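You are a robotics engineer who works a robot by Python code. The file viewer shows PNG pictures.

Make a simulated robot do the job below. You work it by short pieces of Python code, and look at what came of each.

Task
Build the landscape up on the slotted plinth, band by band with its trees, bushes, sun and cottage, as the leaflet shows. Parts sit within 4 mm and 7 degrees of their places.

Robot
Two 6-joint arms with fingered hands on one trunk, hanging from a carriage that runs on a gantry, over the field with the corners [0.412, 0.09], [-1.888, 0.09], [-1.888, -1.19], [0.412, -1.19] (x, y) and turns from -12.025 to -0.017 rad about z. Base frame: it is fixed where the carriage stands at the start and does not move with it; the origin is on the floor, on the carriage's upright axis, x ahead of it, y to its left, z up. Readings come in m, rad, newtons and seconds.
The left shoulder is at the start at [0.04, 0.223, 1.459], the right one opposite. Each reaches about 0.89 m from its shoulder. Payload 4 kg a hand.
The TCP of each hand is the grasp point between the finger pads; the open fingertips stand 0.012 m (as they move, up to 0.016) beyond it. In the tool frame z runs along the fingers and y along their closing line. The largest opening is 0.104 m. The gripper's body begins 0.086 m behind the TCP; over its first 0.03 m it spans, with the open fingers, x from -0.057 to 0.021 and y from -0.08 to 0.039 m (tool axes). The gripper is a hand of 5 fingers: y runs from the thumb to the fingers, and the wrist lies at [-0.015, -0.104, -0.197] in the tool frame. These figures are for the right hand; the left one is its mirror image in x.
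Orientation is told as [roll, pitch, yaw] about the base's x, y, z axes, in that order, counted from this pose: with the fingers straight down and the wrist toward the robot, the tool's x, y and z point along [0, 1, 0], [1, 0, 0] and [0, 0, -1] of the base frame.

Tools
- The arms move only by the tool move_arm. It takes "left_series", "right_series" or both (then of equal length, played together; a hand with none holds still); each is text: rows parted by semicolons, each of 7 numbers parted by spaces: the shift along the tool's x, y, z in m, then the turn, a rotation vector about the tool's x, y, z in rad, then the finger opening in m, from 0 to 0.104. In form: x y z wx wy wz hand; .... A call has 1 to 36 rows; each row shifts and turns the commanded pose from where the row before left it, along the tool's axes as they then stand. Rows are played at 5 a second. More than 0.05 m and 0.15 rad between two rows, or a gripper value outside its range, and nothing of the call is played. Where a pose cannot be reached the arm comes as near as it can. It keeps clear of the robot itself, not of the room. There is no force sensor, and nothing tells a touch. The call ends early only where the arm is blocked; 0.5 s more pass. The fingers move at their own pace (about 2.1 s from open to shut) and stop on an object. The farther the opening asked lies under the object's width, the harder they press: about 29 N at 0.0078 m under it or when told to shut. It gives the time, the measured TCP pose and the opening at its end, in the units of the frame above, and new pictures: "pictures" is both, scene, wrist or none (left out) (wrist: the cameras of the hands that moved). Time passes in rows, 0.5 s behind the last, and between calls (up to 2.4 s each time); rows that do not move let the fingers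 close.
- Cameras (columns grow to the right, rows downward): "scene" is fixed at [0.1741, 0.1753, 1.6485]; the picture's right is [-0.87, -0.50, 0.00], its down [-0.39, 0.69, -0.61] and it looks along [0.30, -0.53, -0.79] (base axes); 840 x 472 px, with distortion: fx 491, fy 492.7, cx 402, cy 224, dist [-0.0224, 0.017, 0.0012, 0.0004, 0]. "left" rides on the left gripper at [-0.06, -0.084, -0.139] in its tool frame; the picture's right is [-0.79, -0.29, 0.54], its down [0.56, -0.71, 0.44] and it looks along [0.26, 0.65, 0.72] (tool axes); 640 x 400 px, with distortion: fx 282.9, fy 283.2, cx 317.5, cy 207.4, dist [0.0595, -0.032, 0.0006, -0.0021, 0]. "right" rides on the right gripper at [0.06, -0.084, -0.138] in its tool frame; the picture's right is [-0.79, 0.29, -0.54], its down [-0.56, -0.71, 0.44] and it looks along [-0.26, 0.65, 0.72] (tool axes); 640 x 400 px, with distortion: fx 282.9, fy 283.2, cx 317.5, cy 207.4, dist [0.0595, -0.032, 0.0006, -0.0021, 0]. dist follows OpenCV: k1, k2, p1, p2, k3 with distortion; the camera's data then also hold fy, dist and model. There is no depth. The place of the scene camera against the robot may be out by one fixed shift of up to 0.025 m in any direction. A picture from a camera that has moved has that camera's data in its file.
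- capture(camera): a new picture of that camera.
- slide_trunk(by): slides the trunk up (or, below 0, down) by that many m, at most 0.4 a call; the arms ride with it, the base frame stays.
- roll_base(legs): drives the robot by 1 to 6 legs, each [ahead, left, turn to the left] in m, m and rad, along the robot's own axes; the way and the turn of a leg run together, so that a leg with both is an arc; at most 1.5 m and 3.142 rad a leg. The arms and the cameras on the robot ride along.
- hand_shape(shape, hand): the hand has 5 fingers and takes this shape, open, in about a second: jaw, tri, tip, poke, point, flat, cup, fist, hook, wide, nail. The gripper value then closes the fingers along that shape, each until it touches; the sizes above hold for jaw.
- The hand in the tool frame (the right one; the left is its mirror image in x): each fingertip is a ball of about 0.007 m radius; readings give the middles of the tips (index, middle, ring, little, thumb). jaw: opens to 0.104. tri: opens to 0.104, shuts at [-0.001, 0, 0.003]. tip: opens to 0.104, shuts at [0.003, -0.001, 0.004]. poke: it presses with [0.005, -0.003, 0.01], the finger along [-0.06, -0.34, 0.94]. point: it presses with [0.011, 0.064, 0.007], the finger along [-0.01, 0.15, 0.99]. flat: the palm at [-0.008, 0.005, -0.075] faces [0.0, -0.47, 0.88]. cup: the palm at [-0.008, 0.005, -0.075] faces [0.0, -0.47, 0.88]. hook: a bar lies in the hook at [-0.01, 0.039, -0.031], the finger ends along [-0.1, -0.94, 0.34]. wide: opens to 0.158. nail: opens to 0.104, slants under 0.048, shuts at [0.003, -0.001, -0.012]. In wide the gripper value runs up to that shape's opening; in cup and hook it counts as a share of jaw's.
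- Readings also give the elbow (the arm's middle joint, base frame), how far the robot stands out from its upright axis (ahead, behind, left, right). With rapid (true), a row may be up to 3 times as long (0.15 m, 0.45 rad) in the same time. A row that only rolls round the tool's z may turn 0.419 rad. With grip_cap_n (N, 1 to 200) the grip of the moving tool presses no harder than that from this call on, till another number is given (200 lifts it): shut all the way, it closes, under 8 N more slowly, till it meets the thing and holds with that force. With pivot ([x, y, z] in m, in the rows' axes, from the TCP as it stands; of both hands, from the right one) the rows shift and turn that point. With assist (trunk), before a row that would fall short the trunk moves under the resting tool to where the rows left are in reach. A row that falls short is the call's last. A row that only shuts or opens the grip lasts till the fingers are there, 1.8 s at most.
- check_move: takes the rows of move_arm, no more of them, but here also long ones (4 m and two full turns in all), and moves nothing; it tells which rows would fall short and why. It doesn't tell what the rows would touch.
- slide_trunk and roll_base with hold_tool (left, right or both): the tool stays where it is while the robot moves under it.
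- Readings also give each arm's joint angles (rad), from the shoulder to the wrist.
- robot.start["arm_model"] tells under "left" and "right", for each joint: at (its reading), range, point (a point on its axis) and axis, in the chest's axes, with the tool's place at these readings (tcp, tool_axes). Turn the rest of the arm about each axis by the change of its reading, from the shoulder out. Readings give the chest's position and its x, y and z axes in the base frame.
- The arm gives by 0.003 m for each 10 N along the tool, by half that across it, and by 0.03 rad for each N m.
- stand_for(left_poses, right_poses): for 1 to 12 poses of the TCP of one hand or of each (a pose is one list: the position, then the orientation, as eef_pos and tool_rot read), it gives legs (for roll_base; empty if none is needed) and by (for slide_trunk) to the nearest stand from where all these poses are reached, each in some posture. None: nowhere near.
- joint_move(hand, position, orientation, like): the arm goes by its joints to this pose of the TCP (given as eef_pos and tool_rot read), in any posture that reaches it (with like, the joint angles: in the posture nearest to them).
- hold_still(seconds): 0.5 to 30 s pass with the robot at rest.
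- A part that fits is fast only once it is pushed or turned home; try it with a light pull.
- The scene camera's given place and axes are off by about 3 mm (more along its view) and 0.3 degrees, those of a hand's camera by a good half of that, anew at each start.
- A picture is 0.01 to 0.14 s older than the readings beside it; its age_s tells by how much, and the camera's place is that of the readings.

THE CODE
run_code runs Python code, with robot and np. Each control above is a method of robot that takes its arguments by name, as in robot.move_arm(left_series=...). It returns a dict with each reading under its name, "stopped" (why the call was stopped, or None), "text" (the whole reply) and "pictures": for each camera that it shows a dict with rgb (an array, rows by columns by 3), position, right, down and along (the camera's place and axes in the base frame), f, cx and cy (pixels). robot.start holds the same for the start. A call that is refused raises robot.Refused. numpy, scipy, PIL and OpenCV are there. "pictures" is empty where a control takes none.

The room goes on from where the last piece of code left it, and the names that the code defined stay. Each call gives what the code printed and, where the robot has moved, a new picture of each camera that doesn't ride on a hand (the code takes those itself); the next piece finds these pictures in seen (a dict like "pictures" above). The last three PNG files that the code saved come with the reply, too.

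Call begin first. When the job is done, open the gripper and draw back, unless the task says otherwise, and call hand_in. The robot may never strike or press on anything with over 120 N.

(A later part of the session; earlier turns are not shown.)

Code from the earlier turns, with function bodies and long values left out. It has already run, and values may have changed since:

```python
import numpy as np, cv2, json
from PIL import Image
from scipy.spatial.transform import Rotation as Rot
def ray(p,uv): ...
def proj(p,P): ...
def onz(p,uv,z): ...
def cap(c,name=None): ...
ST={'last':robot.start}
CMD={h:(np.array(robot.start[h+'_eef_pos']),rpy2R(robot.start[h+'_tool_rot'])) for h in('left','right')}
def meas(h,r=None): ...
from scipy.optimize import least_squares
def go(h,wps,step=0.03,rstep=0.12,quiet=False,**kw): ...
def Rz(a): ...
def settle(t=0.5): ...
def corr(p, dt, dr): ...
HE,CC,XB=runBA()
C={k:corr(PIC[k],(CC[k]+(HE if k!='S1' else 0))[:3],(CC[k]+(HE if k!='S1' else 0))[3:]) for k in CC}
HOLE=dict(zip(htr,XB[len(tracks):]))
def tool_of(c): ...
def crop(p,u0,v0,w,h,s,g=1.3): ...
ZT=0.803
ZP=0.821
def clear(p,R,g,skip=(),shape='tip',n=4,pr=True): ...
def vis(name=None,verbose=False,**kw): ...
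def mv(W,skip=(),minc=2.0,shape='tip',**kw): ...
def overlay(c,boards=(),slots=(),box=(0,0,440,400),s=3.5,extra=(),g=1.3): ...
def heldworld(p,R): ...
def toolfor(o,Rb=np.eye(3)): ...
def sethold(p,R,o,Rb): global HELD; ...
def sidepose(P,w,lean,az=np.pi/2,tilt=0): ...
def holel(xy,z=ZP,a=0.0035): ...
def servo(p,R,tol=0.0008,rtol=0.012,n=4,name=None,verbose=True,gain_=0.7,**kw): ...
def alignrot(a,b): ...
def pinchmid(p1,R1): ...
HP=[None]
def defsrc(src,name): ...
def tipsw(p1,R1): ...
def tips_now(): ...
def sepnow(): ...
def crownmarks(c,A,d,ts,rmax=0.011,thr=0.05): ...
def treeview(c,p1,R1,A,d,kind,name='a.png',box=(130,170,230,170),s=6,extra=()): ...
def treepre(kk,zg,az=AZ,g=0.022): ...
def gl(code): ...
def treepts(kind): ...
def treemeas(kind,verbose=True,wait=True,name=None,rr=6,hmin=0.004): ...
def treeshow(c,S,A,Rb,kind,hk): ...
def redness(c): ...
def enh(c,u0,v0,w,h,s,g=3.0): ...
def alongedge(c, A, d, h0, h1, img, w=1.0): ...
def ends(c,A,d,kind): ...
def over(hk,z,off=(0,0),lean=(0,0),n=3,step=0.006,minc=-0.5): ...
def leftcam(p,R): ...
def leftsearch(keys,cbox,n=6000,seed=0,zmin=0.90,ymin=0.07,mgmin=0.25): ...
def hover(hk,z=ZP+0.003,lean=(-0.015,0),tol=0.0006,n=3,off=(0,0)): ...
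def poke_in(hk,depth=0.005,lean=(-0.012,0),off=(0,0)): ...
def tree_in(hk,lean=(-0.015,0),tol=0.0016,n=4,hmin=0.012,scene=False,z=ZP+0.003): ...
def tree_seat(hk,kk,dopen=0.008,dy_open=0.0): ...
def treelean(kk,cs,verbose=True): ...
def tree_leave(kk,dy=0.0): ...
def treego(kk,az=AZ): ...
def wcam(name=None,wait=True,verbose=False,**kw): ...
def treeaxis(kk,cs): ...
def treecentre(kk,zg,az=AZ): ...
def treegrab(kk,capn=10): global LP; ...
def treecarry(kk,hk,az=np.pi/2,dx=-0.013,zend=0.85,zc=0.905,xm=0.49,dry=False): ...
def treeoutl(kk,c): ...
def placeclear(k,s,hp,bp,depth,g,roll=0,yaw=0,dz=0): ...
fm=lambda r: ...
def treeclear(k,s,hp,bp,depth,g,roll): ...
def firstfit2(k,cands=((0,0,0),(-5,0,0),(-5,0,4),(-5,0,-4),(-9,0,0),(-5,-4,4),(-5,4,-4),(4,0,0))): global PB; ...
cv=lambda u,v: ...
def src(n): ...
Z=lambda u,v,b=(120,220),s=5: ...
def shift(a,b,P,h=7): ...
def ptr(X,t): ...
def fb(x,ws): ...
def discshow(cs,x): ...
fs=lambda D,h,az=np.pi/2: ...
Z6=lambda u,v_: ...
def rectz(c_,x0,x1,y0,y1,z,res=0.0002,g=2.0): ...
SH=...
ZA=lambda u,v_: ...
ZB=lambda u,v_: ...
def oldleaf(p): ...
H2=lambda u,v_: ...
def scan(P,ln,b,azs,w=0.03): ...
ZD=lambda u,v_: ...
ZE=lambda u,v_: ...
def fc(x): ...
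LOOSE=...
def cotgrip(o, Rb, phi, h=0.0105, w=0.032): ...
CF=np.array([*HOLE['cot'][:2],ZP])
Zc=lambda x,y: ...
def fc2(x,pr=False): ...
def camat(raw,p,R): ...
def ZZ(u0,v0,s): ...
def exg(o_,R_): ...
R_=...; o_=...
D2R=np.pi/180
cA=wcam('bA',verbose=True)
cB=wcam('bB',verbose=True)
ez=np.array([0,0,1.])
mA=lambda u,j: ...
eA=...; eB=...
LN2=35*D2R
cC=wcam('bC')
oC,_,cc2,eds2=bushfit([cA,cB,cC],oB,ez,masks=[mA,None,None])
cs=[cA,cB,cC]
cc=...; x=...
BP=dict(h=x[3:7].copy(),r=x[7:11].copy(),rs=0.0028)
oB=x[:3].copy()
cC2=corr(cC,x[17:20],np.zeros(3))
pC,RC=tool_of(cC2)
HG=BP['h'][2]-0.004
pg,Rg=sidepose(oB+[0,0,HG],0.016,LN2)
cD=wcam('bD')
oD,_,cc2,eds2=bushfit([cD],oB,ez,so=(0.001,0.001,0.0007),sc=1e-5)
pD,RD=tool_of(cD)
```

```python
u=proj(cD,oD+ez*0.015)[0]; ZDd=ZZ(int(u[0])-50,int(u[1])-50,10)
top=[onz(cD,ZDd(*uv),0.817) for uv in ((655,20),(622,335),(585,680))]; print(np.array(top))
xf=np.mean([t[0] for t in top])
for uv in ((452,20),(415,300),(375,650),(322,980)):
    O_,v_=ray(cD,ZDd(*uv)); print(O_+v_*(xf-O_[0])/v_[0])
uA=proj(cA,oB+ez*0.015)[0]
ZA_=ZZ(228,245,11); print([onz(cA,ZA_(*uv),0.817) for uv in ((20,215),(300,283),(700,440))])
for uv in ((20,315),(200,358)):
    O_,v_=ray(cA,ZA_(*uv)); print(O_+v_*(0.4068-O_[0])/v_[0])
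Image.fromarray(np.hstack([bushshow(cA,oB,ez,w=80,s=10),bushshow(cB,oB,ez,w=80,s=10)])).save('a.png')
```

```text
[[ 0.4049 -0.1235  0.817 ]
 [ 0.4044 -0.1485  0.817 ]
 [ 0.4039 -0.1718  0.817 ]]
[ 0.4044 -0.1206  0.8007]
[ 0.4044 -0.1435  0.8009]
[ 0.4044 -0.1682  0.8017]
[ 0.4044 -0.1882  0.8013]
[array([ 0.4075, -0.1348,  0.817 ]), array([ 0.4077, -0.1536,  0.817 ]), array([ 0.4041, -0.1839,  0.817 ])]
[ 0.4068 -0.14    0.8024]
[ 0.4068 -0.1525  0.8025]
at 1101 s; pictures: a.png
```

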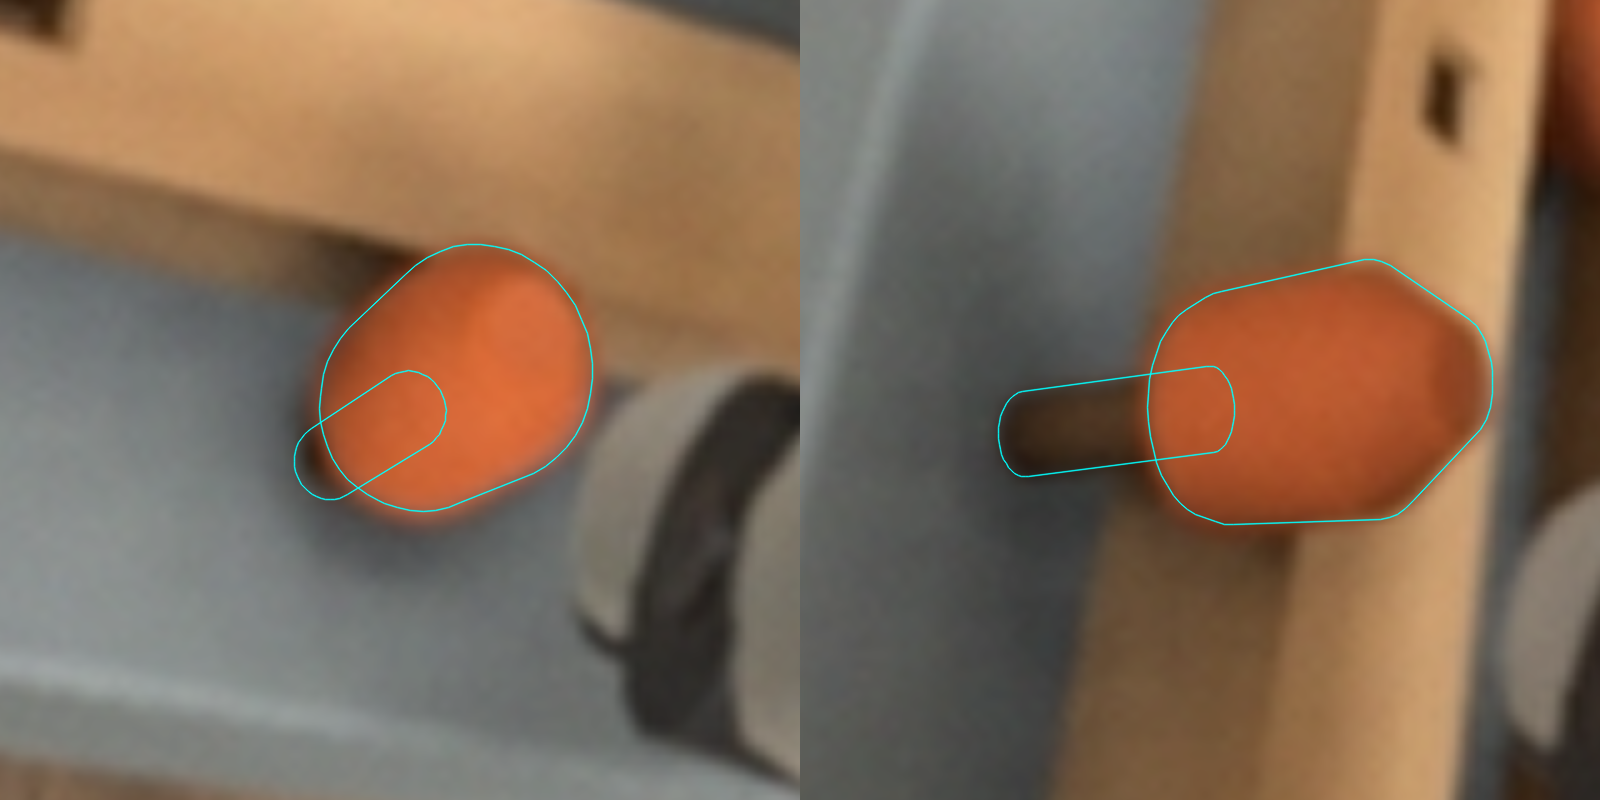

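```python
CMD['right']=(pD,RD); pg,Rg=sidepose(oD+[0,0,HG],0.016,LN2); print((pg-pD)*1000)
go('right',[(pg+[0.0002,0.0003,0],RD,None,3),(None,None,0.0215,5)],quiet=True)
cE=wcam('bE'); oE,_,cc2,eds2=bushfit([cE],oD,ez,so=(0.0007,0.0007,0.0005),sc=0.0005)
pE,RE=tool_of(cc2[0]); print(tipsw(pE,RE)-oE,pinchmid(pE,RE)-oE,sepnow())
Image.fromarray(bushshow(cc2[0],oE,ez,eds2[0],w=100,extra=[tipsw(pE,RE)])).save('a.png')
```

```text
[0.7193 0.8449 0.27  ]
  (few marks and no near fix)
bushfit o [ 0.398  -0.163   0.7997] d [ 0. -0.  1.] cam [-0.5 -0.  -0.2] n [(48, 20)] rms [0.74]
[[ 0.0013  0.0187  0.022 ]
 [-0.0009 -0.0177  0.0217]] [0.0002 0.0005 0.0219] 0.0364939721049929
at 1103 s; pictures: scene, a.png
```

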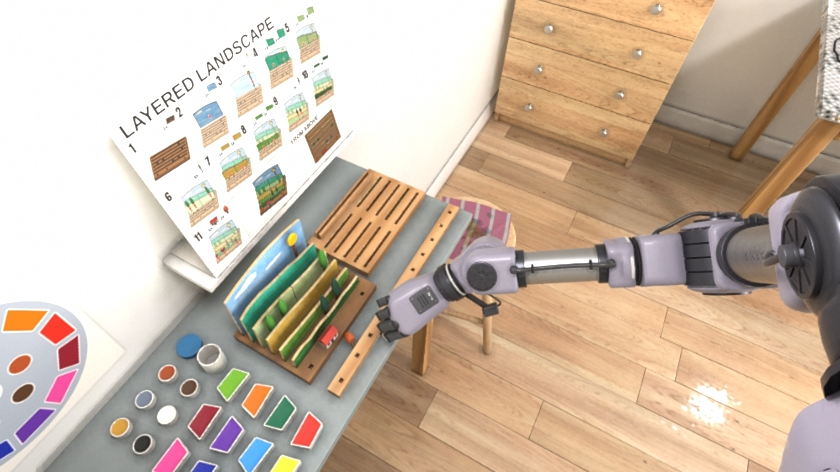

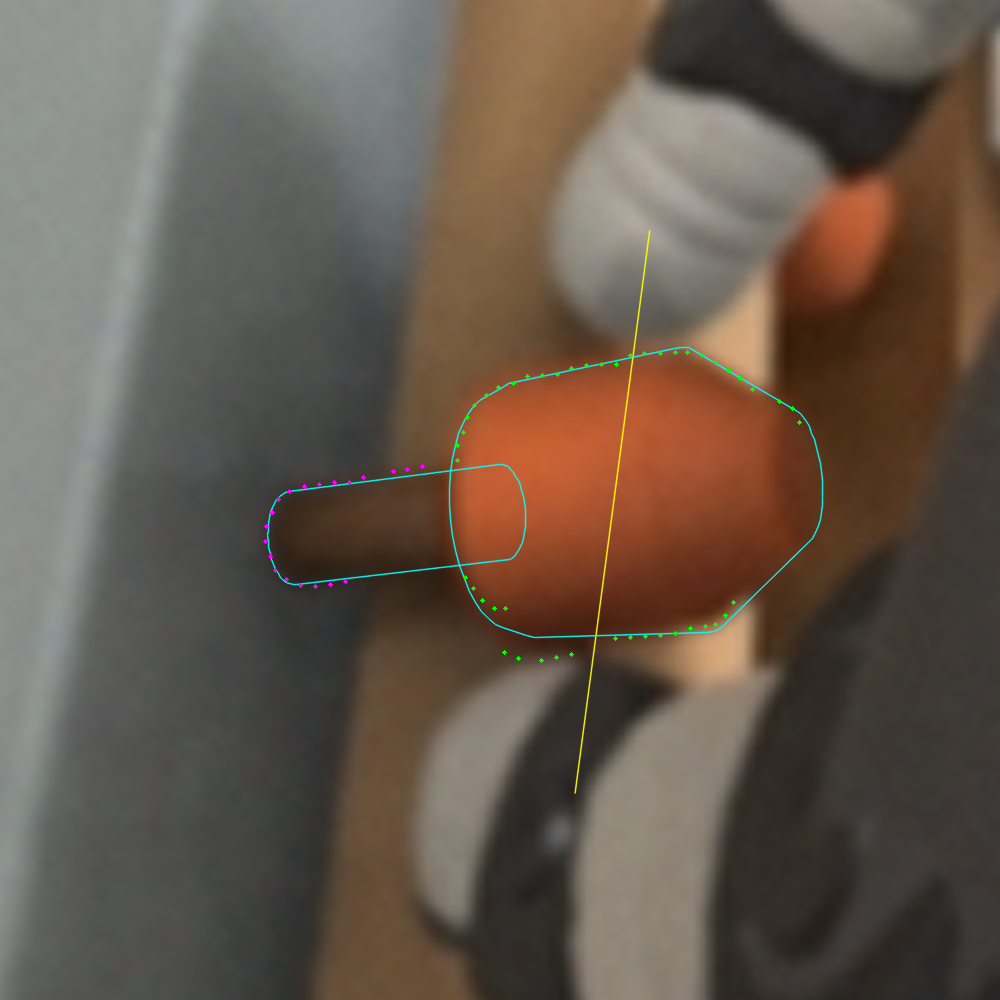

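```python
CMD['right']=(pE,RE)
go('right',[(None,None,0.004,9)],quiet=True,grip_cap_n=12); settle(1.0)
cF=wcam('bF'); pF,RF=tool_of(cF); print(sepnow(),ST['last']['right_opening'],tips_now()[[0,4]])
defsrc('''def tipmask(c_):
    # pixels near the thumb tip, which may hide the crown
    p,R=tool_of(c_); T=tipsw(p,R); ut=proj(c_,T[1])[0]; rt=0.0095*c_['f']/((T[1]-c_['position'])@c_['along'])
    return lambda u,j: np.linalg.norm(u-ut)<rt+2 or (HM[int(u[1]),int(u[0])] and u[1]>ut[1]-rt-3 and u[0]>ut[0])''','tipmask')
defsrc('''def bushheld(c_,o,d,sd=0.08,verbose=True,so=0.002):
    p,R=tool_of(c_); T=tipsw(p,R); n_=nv(T[0]-T[1]); pm=T.mean(0)
    def ex_(o,d):
        e=(pm-o)-d*((pm-o)@d); return [(e@n_+0.0003)/0.0007,e@nv(np.cross(n_,d))/0.001]
    o,d,cc,eds=bushfit([c_],o,d,so=(so,so,so),sd=sd,sc=1e-5,masks=[tipmask(c_)],extra=ex_,verbose=verbose)
    if verbose: print('  grip height',round(float((pm-o)@d)*1000,1),'off',np.round(ex_(o,d),1),'lean deg',np.round(np.degrees(d[:2]),1))
    return o,d,eds[0]''','bushheld')
oF,dF,eF=bushheld(cF,oE+(pF-pE),ez)
Image.fromarray(bushshow(cF,oF,dF,eF,w=100,extra=[tipsw(pF,RF)])).save('a.png')
```

```text
(few marks and no near fix)
0.024821361767638776 0.0114 [[ 0.006   0.0107  0.0032]
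 [-0.0007 -0.0132  0.0032]]
bushfit o [ 0.3971 -0.1638  0.8011] d [0.0591 0.0547 0.9968] cam [-0.  0. -0.] n [(21, 21)] rms [0.44]
  grip height 22.0 off [-0.5  0.4] lean deg [3.4 3.1]
at 1107 s; pictures: scene, a.png
```

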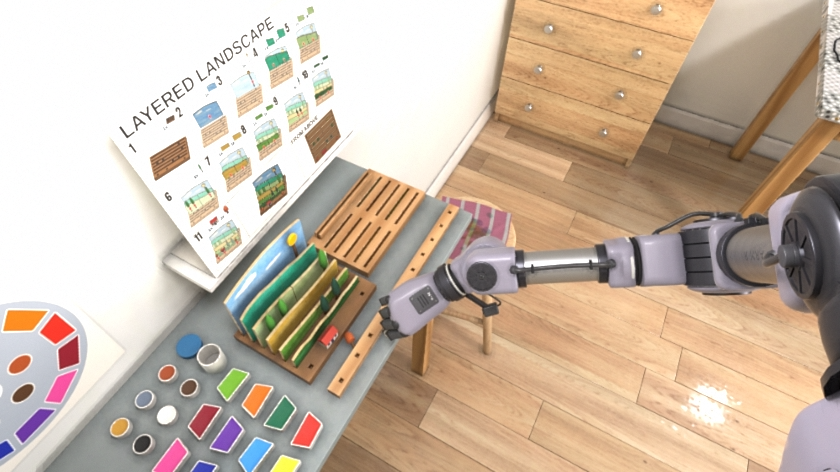

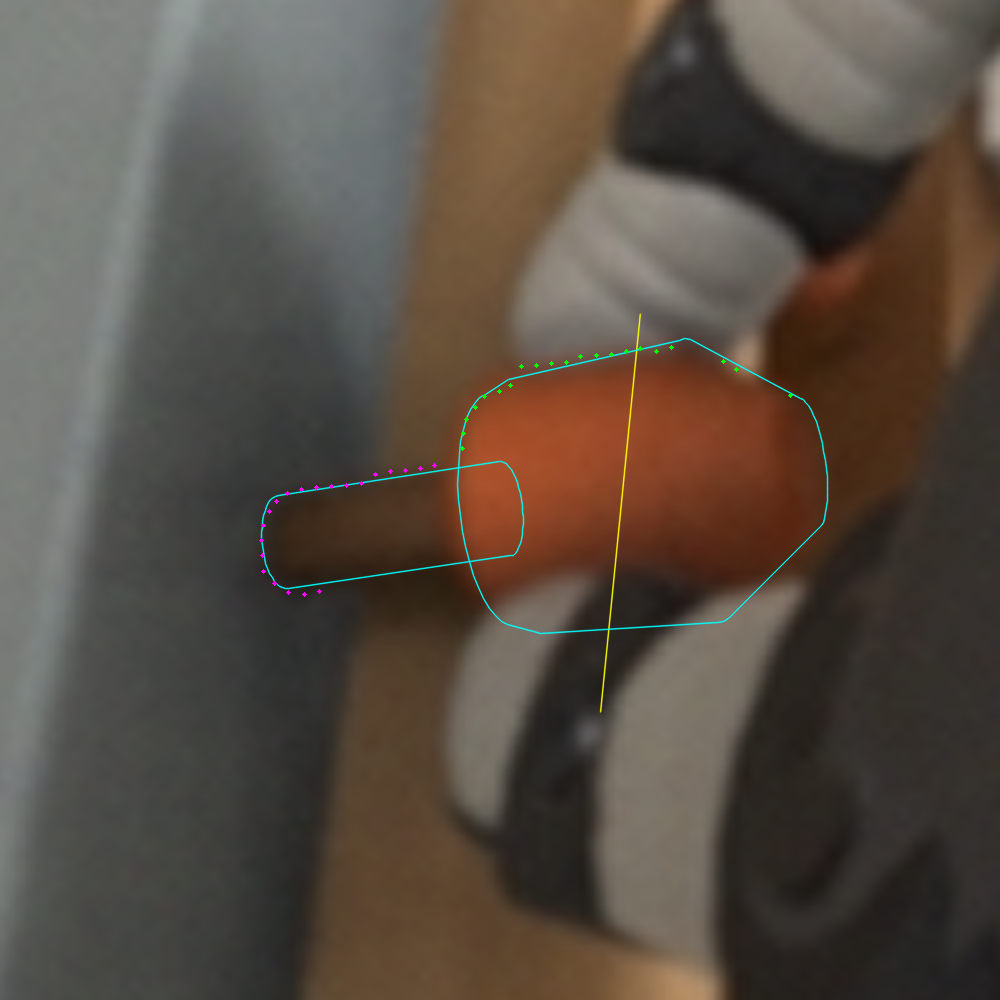

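```python
CMD['right']=(pF,RF); LOOSE['bush2']=None
sethold(pF,RF,oE+(pF-pE),np.eye(3)); HP[0]=(np.array([[0,0,0.003],[0,0,0.009],[0,0,0.021],[0,0,0.026]]),np.array([0.003,0.003,0.008,0.008]))
go('right',[(pF+[0,0,0.008],None,None,3)],step=0.003,quiet=True); settle(0.3); print(sepnow())
mv([(pF+[0,0,0.032],None,None),(pF+[0.022,0.01,0.034],None,None,3)],minc=0,step=0.008)
cG=wcam('bG'); pG,RG=tool_of(cG); print(sepnow(),tips_now()[[0,4]])
o_,R_=heldworld(pG,RG); oG,dG,eG=bushheld(cG,o_,R_[:,2])
Image.fromarray(bushshow(cG,oG,dG,eG,w=100,extra=[tipsw(pG,RG)])).save('a.png')
```

```text
Traceback (most recent call last):
  File "code336", line 3, in <module>
    go('right',[(pF+[0,0,0.008],None,None,3)],step=0.003,quiet=True); settle(0.3); print(sepnow())
                                                                      ~~~~~~^^^^^
  File "code22", line 4, in settle
    r=robot.hold_still(seconds=t); ST['last']=r; return r
Refused: 0.3 is not a number from 0.5 to 30
at 1108 s; pictures: scene
```

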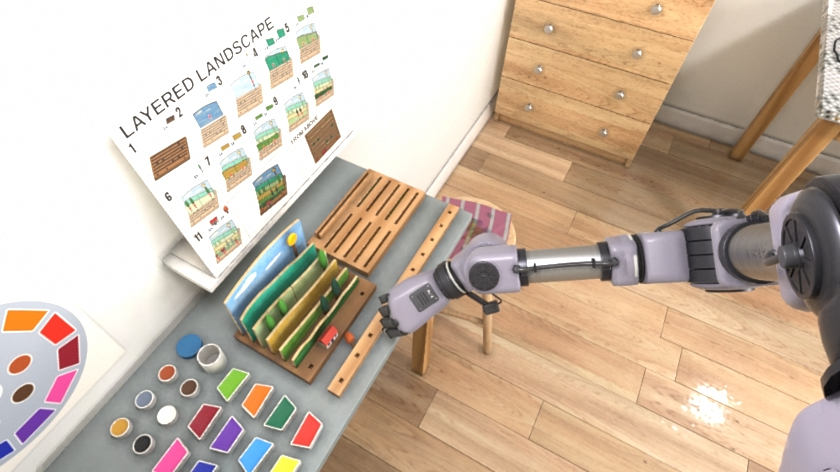

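```python
print(sepnow()); assert sepnow()>0.023
mv([(pF+[0,0,0.032],None,None),(pF+[0.022,0.01,0.034],None,None,3)],minc=0,step=0.008)
cG=wcam('bG'); pG,RG=tool_of(cG); print(sepnow(),tips_now()[[0,4]])
o_,R_=heldworld(pG,RG); oG,dG,eG=bushheld(cG,o_,R_[:,2])
Image.fromarray(bushshow(cG,oG,dG,eG,w=100,extra=[tipsw(pG,RG)])).save('a.png')
```

```text
0.024711333432253308
path clearance (5.5, 'strip', 'held')
right t=1110.1 pos [ 0.4207 -0.1535  0.8616] rpy [-0.584 -0.173  1.354] open 0.0109 err [-0.6 -0.6  0.3] [0.    0.001 0.   ] stopped None
  (few marks and no near fix)
0.024711333432253308 [[ 0.006   0.0107  0.0032]
 [ 0.001  -0.0135  0.0031]]
bushfit o [ 0.4143 -0.1555  0.8351] d [0.1761 0.1268 0.9762] cam [-0. -0.  0.] n [(31, 5)] rms [0.5]
  grip height 21.9 off [0.4 0.1] lean deg [10.1  7.3]
at 1111 s; pictures: scene, a.png
```

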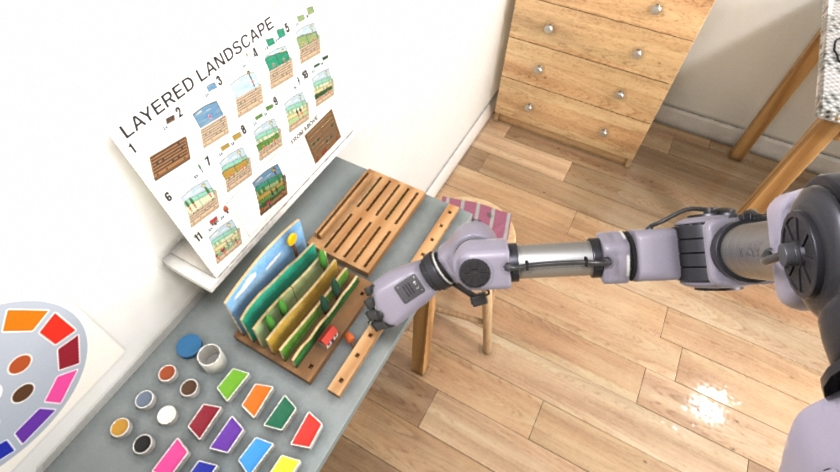

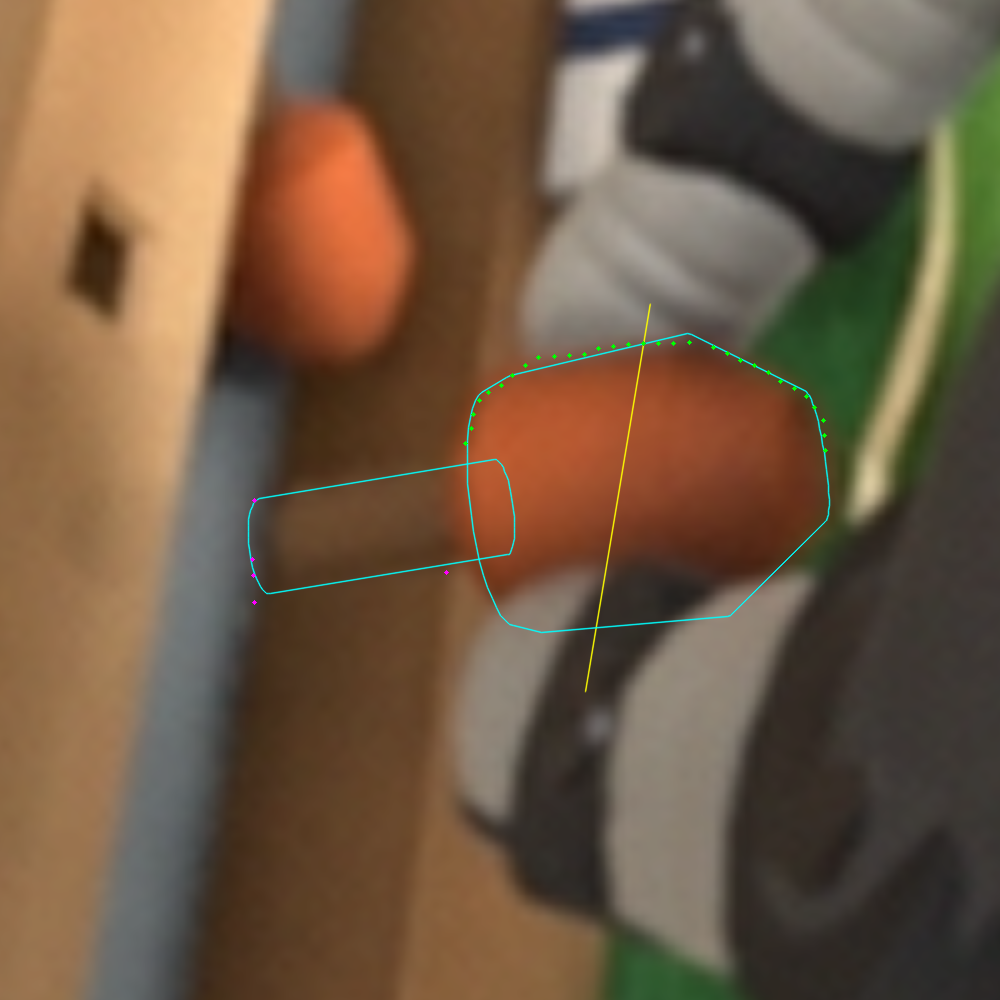

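```python
H1=HOLE['b1'].copy(); print(H1,SH)
def rawcam():
    settle(0.5); pe,Re=meas('right'); q=corr(cap('right'),HE[:3],HE[3:]); pt,Rt=tool_of(q)
    Rm_=Rot.from_rotvec(0.3*Rot.from_matrix(Re@Rt.T).as_rotvec()).as_matrix()@Rt
    return camat(q,pt+0.4*(pe-pt),Rm_)
HV=[]
for ln,P_ in ((35,(0.455,-0.035,0.885)),(0,(0.455,-0.035,0.885)),(17,(0.46,-0.03,0.87))):
    mv([sidepose(P_,0.012,ln*D2R)+(None,3)],minc=8,step=0.02,rstep=0.08,quiet=True); HV.append(rawcam())
print(sepnow())
ims=[]
for q in HV:
    ex_=holel(H1,a=0.0042)
    for s in SH: ex_+=holel(s,z=s[2],a=0.0042)
    ims.append(overlay(q,box=(140,130,240,240),s=3,extra=ex_,g=1.5))
Image.fromarray(np.hstack(ims)).save('a.png')
ims=[]
for q in HV:
    u=proj(q,H1)[0]; ims.append(overlay(q,box=(int(u[0])-20,int(u[1])-20,40,40),s=14,extra=holel(H1,a=0.0042),g=2)); print(u,q['position'])
Image.fromarray(np.hstack(ims)).save('b.png')
```

```text
[ 0.4769 -0.0265  0.8205] [[0.4181, -0.033449999999999994, 0.817], [0.4184, -0.0852, 0.817], [0.41885000000000006, -0.1293, 0.817]]
path clearance (18.0, 'strip', 'held')
path clearance (34.2, 'cot', 'held')
path clearance (26.1, 'cot', 'thumb0')
0.02499219878282021
[235.574  276.0675] [ 0.3098 -0.1027  0.9533]
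[287.8427 285.1607] [ 0.3745 -0.1035  1.0233]
[270.3473 284.3913] [ 0.3423 -0.0964  0.9792]
at 1117 s; pictures: scene, b.png
```

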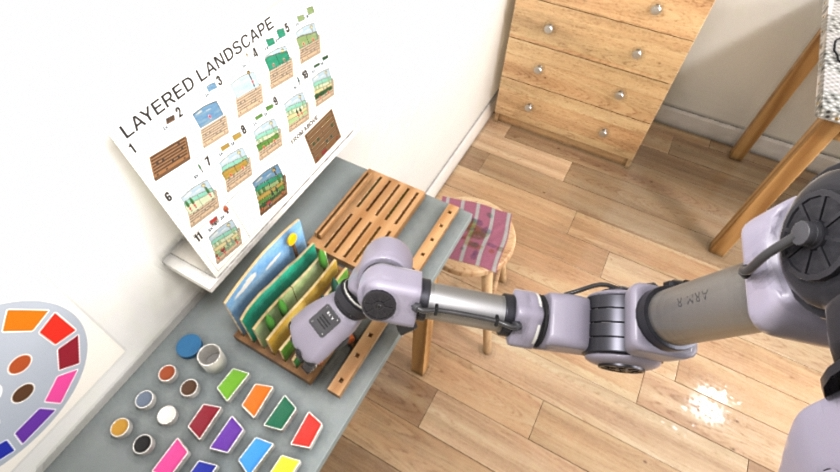

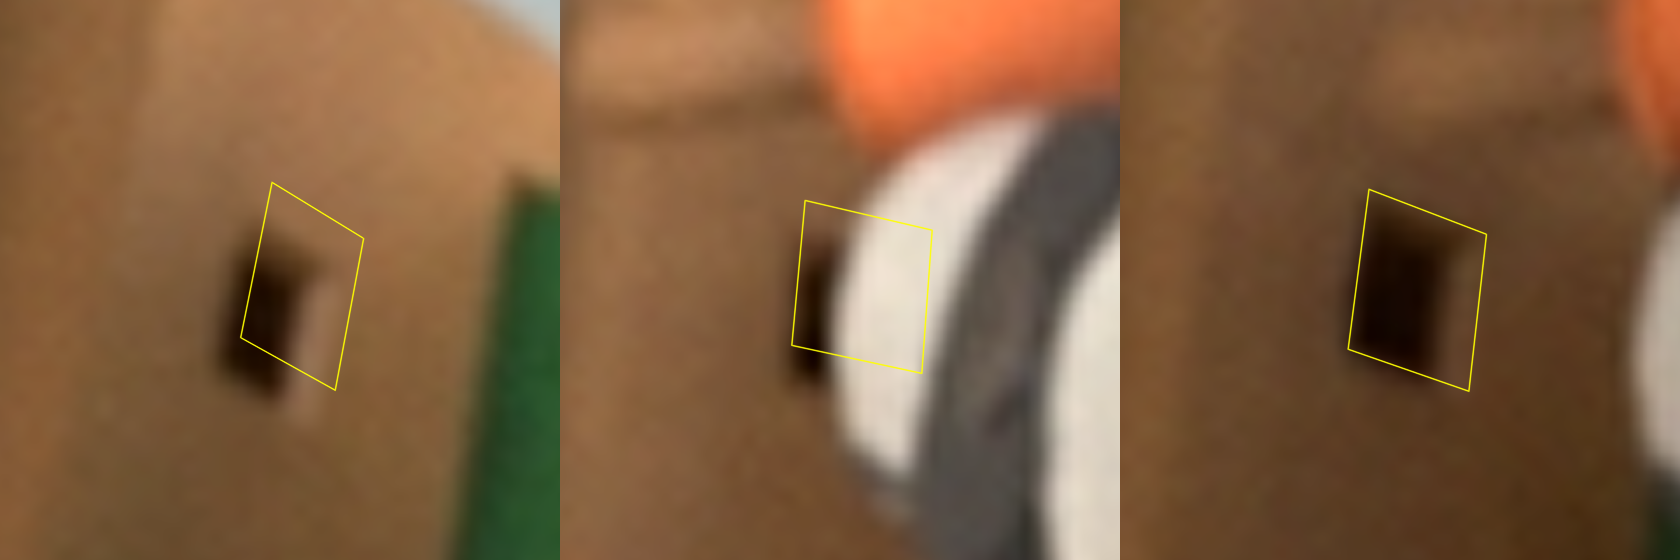

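```python
def placepose(Hxy,z,daz=0.0):
    o_,R_=heldworld(pG,RG); return toolfor([Hxy[0],Hxy[1],z],Rz(daz)@R_)
print(heldworld(pG,RG)[1])
for daz in (0,-10,-20,-30):
    p_,R_=placepose(H1,0.809,daz*D2R); print(daz); clear(p_,R_,0.011); clear(p_,R_,0.020)
DAZ=-12*D2R
mv([placepose(H1-[0.01,0,0],ZP+0.028,DAZ)+(None,),placepose(H1,ZP+0.012,DAZ)+(None,3)],minc=5,step=0.01,rstep=0.08)
q=rawcam(); C['bh1']=q
ims=[]
for s in [H1]+SH:
    u=proj(q,s)[0]; ims.append(overlay(q,box=(int(u[0])-16,int(u[1])-16,32,32),s=14,extra=holel(s,z=s[2],a=0.0042),g=1.8)); print(u)
Image.fromarray(np.hstack(ims)).save('b.png')
Image.fromarray(crop(q,140,130,260,270,4)).save('c.png')
```

```text
[[ 1.      0.0002  0.0014]
 [-0.0002  1.      0.0006]
 [-0.0014 -0.0006  1.    ]]
0
[(1.9, 'plinth', 'thumb0'), (7.3, 'cot', 'thumb1'), (12.2, 'dgL', 'thumb0'), (19.9, 'table', 'thumb0')]
[(1.0, 'plinth', 'thumb0'), (3.3, 'cot', 'thumb0'), (12.5, 'dgL', 'index0'), (19.0, 'table', 'thumb0')]
-10
[(1.9, 'plinth', 'thumb0'), (10.4, 'dgL', 'index0'), (11.5, 'cot', 'thumb0'), (19.9, 'table', 'thumb0')]
[(1.0, 'plinth', 'thumb0'), (7.8, 'cot', 'thumb0'), (9.4, 'dgL', 'index0'), (19.0, 'table', 'thumb0')]
-20
[(1.9, 'plinth', 'thumb0'), (8.1, 'dgL', 'index0'), (15.6, 'cot', 'thumb0'), (19.9, 'table', 'thumb0')]
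[(1.0, 'plinth', 'thumb0'), (6.3, 'dgL', 'index0'), (12.0, 'cot', 'thumb0'), (19.0, 'table', 'thumb0')]
-30
[(1.9, 'plinth', 'thumb0'), (5.9, 'dgL', 'index0'), (18.8, 'cot', 'thumb0'), (19.9, 'table', 'thumb0')]
[(1.0, 'plinth', 'thumb0'), (3.4, 'dgL', 'index0'), (15.5, 'cot', 'thumb0'), (19.0, 'table', 'thumb0')]
path clearance (12.0, 'plinth', 'held')
right t=1119.1 pos [ 0.4776 -0.027   0.8602] rpy [-0.586 -0.174  1.147] open 0.0111 err [-0.3 -0.4  0. ] [ 0.001 -0.003  0.003] stopped None
[252.6344 271.6678]
[169.3383 265.8214]
[142.5054 405.4442]
[120.2688 559.6198]
at 1120 s; pictures: scene, b.png, c.png
```

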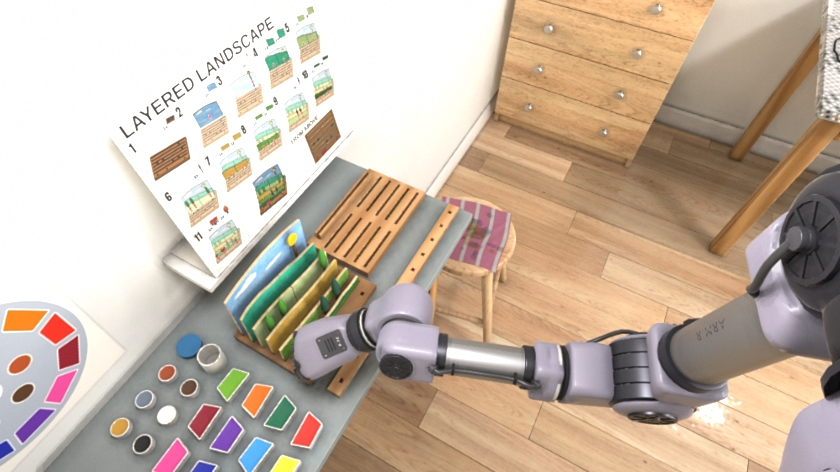

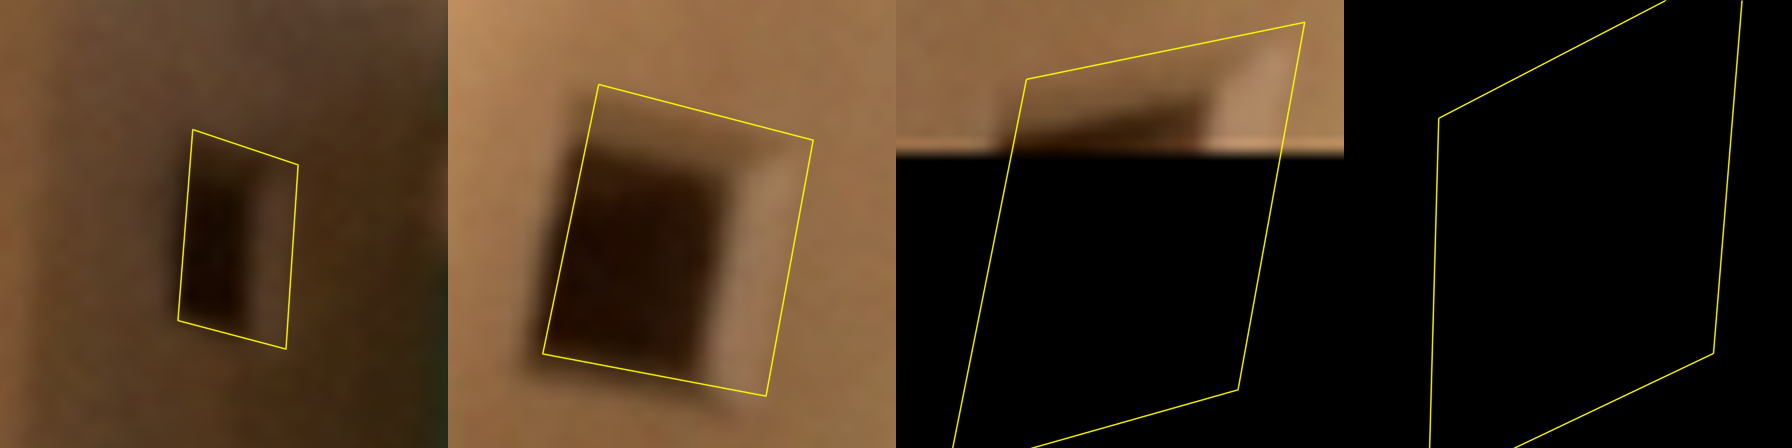

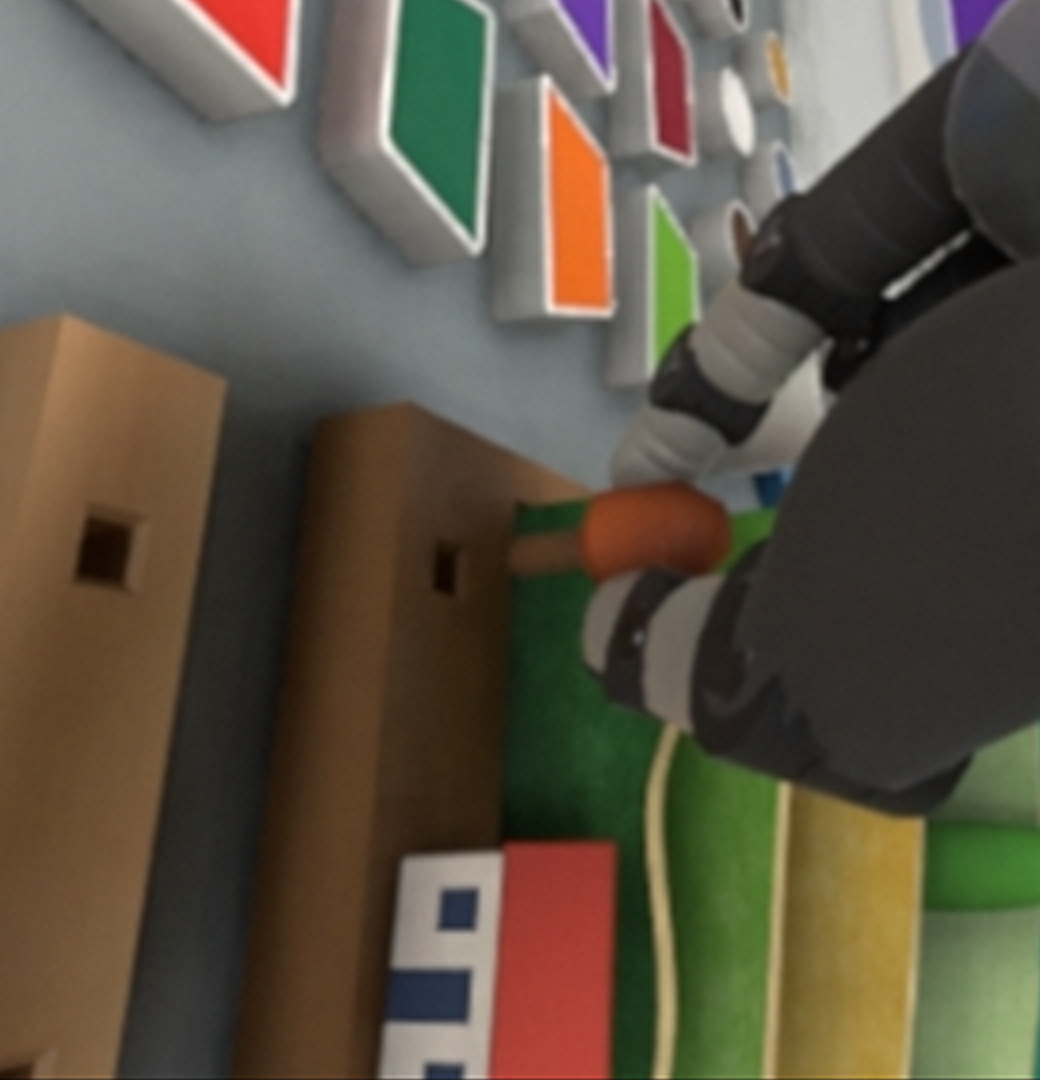

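```python
def pnp(q,X,U,sp=0.0015,sr=0.002,sg=0.35):
    X=np.array(X);U=np.array(U)
    f=lambda x:np.r_[((proj(corr(q,x[:3],x[3:]),X)-U)/np.array(sg).reshape(-1,1)).ravel(),x[:3]/sp,x[3:]/sr]
    s=least_squares(f,np.zeros(6),x_scale=1e-3); o=corr(q,s.x[:3],s.x[3:]); cov=np.linalg.inv(s.jac.T@s.jac)
    print('pnp corr',np.round(s.x*1000,1),'res',np.round((proj(o,X)-U).ravel(),2),'tool shift',np.round((tool_of(o)[0]-tool_of(q)[0])*1000,1),'sd',np.round(np.sqrt(np.diag(cov))[:3]*1000,1)); return o
X=[H1,SH[0],np.array(SH[1])+[0,0.0042,0]]
U=proj(q,np.array(X))+np.array([(-0.7,0.2),(-1.3,1.0),(-1.5,1.3)])
q2=pnp(q,X,U)
pq,Rq=tool_of(q2); o_,R_=heldworld(pq,Rq); print(o_,tips_now()[[0,4]])
im0=bushshow(q2,o_,R_[:,2],w=90,extra=holel(H1,a=0.0042),g=2)
oq,dq,eq=bushheld(q2,o_,R_[:,2],sd=0.04)
Image.fromarray(np.hstack([im0,bushshow(q2,oq,dq,eq,w=90,extra=holel(H1,a=0.0042),g=2)])).save('b.png')
Image.fromarray(overlay(q2,box=(215,325,100,75),s=10,extra=cotlines(CF,np.eye(3)))).save('c.png')
```

```text
pnp corr [ 0.4 -0.3  0.3 -0.7  0.1  0.4] res [-0.03  0.29  0.01 -0.22  0.02  0.01] tool shift [0.3 0.3 0.3] sd [0.4 0.3 0.4]
[ 0.476  -0.0256  0.8332] [[ 0.006   0.0107  0.0032]
 [ 0.0006 -0.0141  0.0035]]
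bushfit o [ 0.4748 -0.0247  0.8337] d [ 0.0525 -0.0295  0.9982] cam [-0.  0. -0.] n [(35, 0)] rms [0.27]
  grip height 21.9 off [-0.8  0. ] lean deg [ 3.  -1.7]
at 1120 s; pictures: b.png, c.png
```

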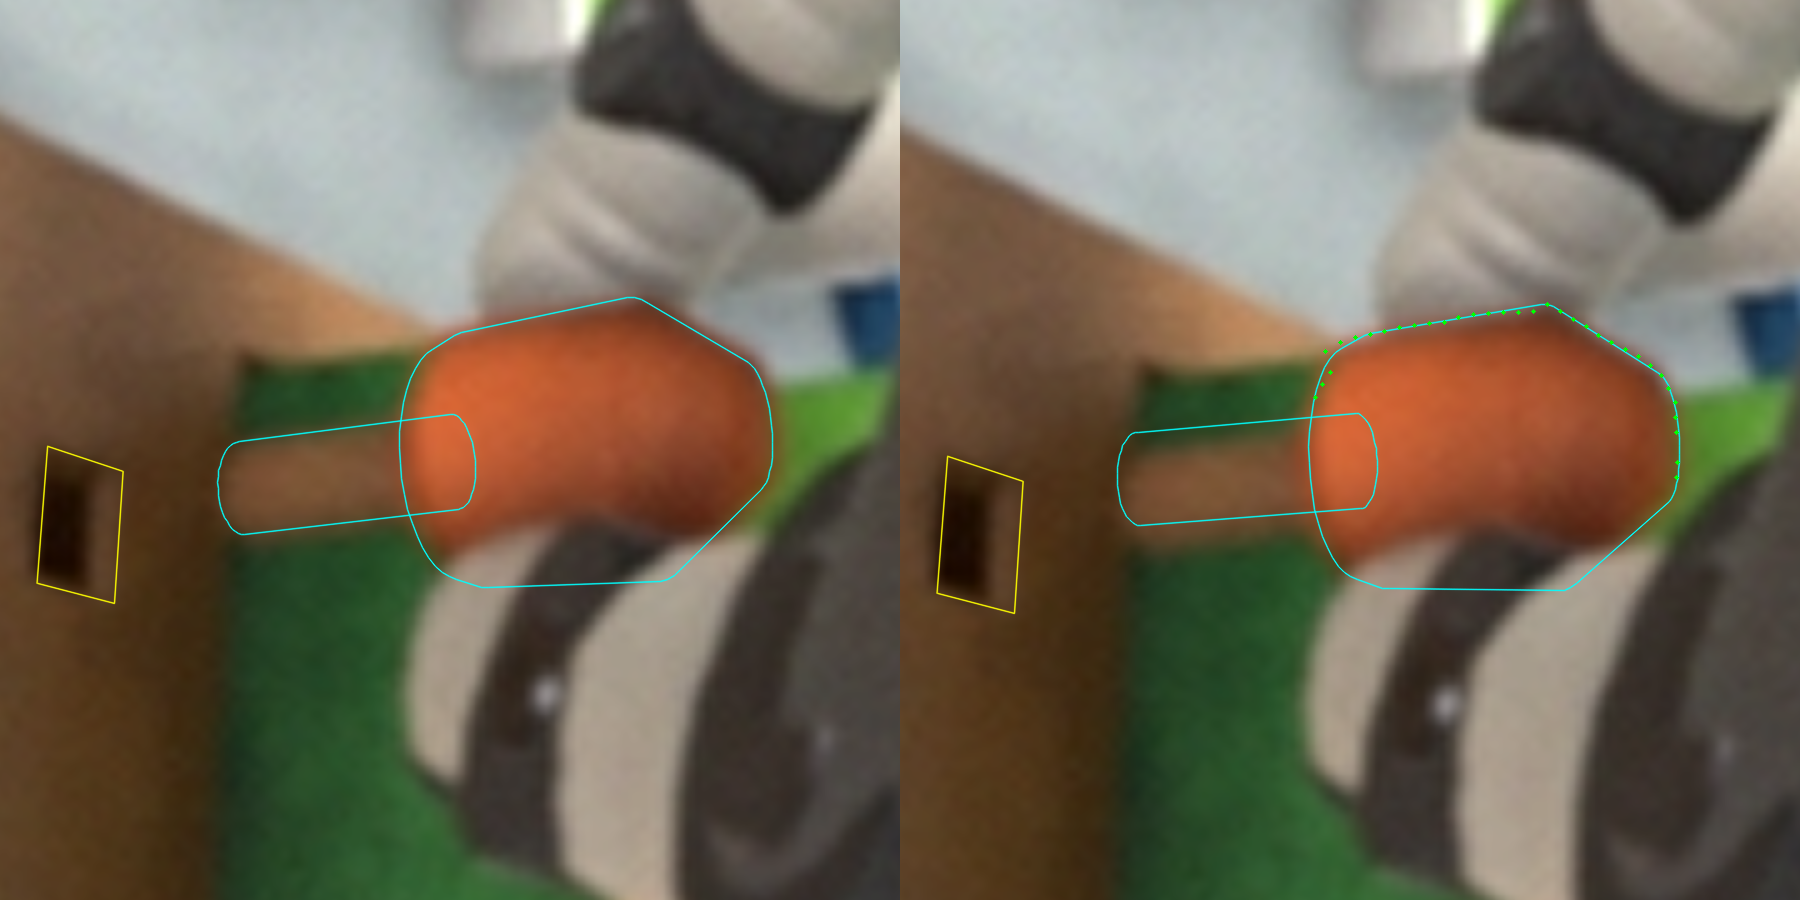

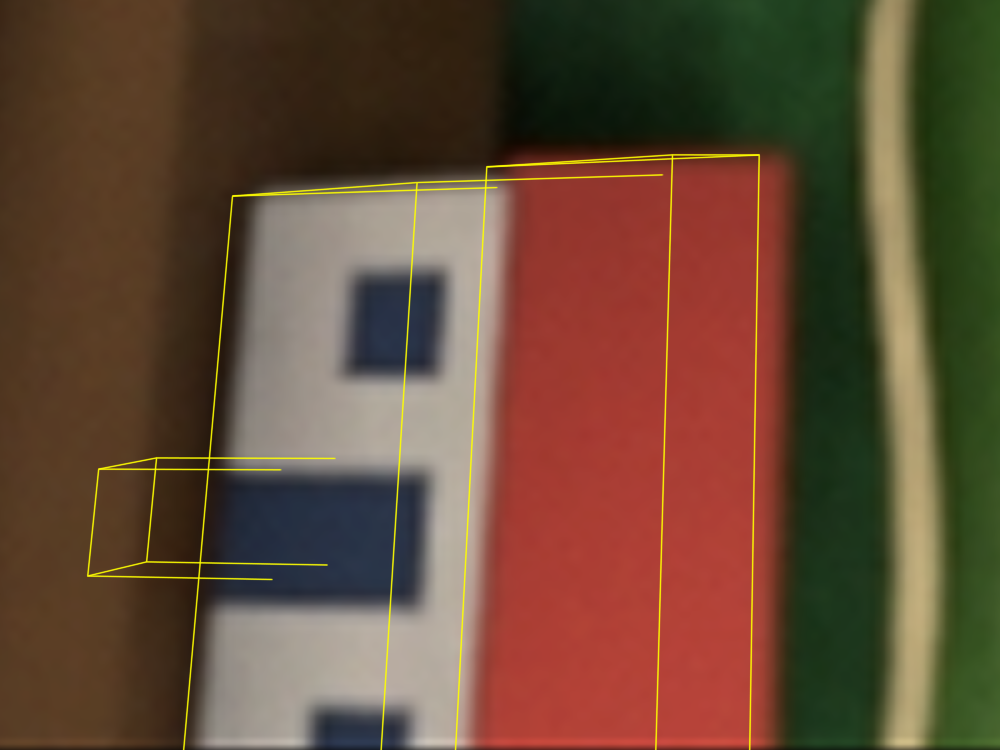

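```python
Zq=ZZ(140,130,4)
pts=[SH[0],onz(q2,Zq(66,316),0.817),onz(q2,Zq(226,380),0.817),onz(q2,Zq(410,402),ZP),onz(q2,Zq(478,250),0.815),onz(q2,Zq(550,315),0.815),onz(q2,Zq(285,100),0.815),onz(q2,Zq(445,910),ZP+0.011)]
print(np.array(pts))
setref(q2,pts)
o_,R_=heldworld(pq,Rq); o_=o_+q2['down']*0.0004; sethold(pq,Rq,o_,R_); CMD['right']=(pq,Rq)
Rpl=alignrot(R_[:,2],ez)@R_
def bstat(name='bh'):
    c_,(p1,R1)=vis(name); o,Rb=heldworld(p1,R1); print('foot',np.round((o-[*Hc[:2],ZP])*1000,1),'lean',np.round(np.degrees(Rb[:2,2]),1),'marks',c_.get('ny'),'thumb',tips_now()[4],'eef',np.round((meas('right')[0]-p1)*1000,1)); return c_,p1,R1,o,Rb
Hc=H1
cH=servo(*toolfor([Hc[0],Hc[1],ZP+0.003],Rpl),tol=0.0005,n=4,step=0.004)
cH,p1,R1,o_,R_=bstat()
Image.fromarray(bushshow(cH,o_,R_[:,2],w=90,extra=holel(Hc,a=0.0042),g=2)).save('b.png')
```

```text
[[ 0.4181 -0.0334  0.817 ]
 [ 0.4063 -0.0098  0.817 ]
 [ 0.4299 -0.0095  0.817 ]
 [ 0.4626 -0.003   0.821 ]
 [ 0.4869  0.0362  0.815 ]
 [ 0.5144  0.0335  0.815 ]
 [ 0.4348  0.0374  0.815 ]
 [ 0.4649 -0.0727  0.832 ]]
 servo 0 err mm [-1.   0.3  0.5] mrad [-0.6 -0.8 -0.1]
 servo 1 err mm [ 0.3 -0.1  0.5] mrad [-1.  -1.9 -0.1]
 servo 2 err mm [-0.2  0.8 -0.6] mrad [-1.6 -1.6  0.1]
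 servo 3 err mm [ 0.4 -0.1 -0.6] mrad [-0.8 -2.1  0.6]
foot [ 0.4 -0.1  2.4] lean [-0.1  0.1] marks 8 thumb [ 0.0006 -0.0141  0.0035] eef [ 0.5 -1.3 -0.4]
at 1125 s; pictures: scene, b.png
```

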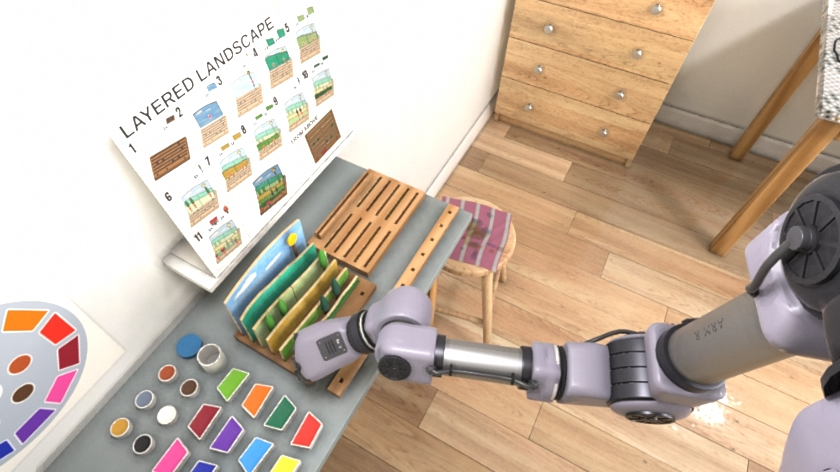

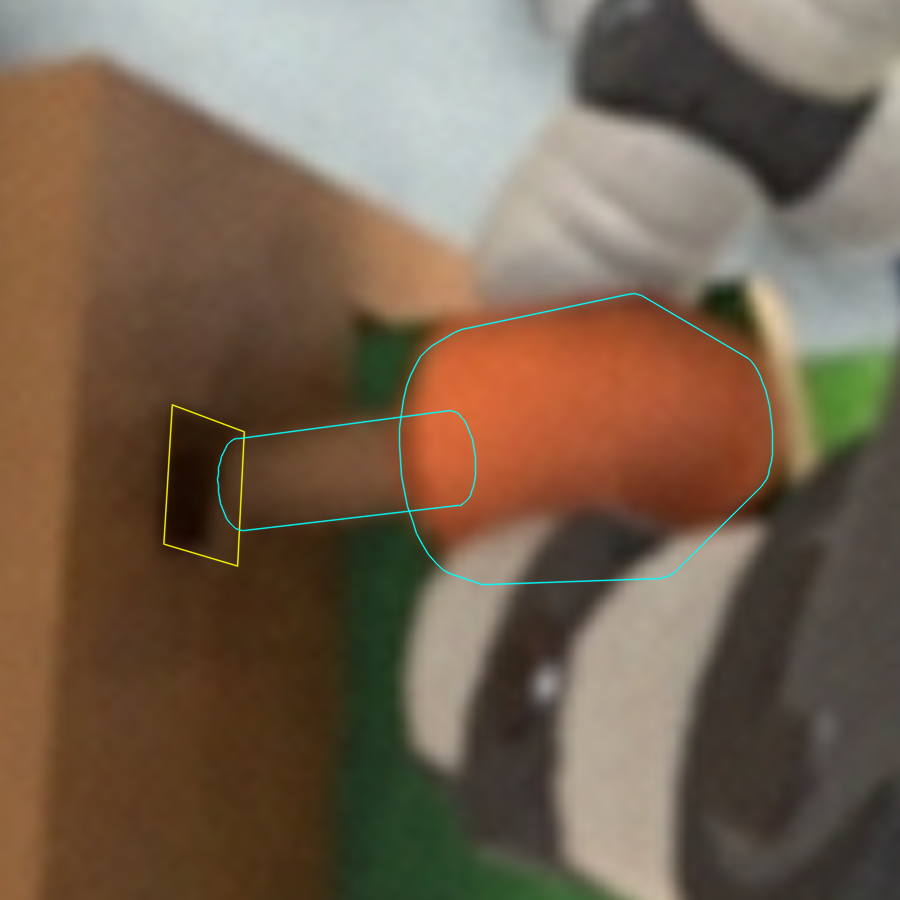

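```python
def bdown(z,off=(0,0)):
    c_,(p1,R1)=vis(); o,Rb=heldworld(p1,R1); CMD['right']=(p1,R1); d=np.r_[Hc[:2]+off-o[:2],z-o[2]]
    go('right',[(p1+d,R1,None,3)],step=0.0015,quiet=True); c_,p2,R2,o,Rb=bstat(); print('lag',np.round((p2-p1-d)*1000,1)); return c_,p2,R2,o,Rb
cH,p1,R1,o_,R_=bdown(ZP-0.004)
Image.fromarray(bushshow(cH,o_,R_[:,2],w=90,extra=holel(Hc,a=0.0042),g=2)).save('b.png')
```

```text
foot [-0.  -0.2 -3. ] lean [-0.2  0.1] marks 8 thumb [ 0.0001 -0.0132  0.0033] eef [ 0.8 -1.7 -0.8]
lag [-0.  -0.2  1. ]
at 1128 s; pictures: scene, b.png
```

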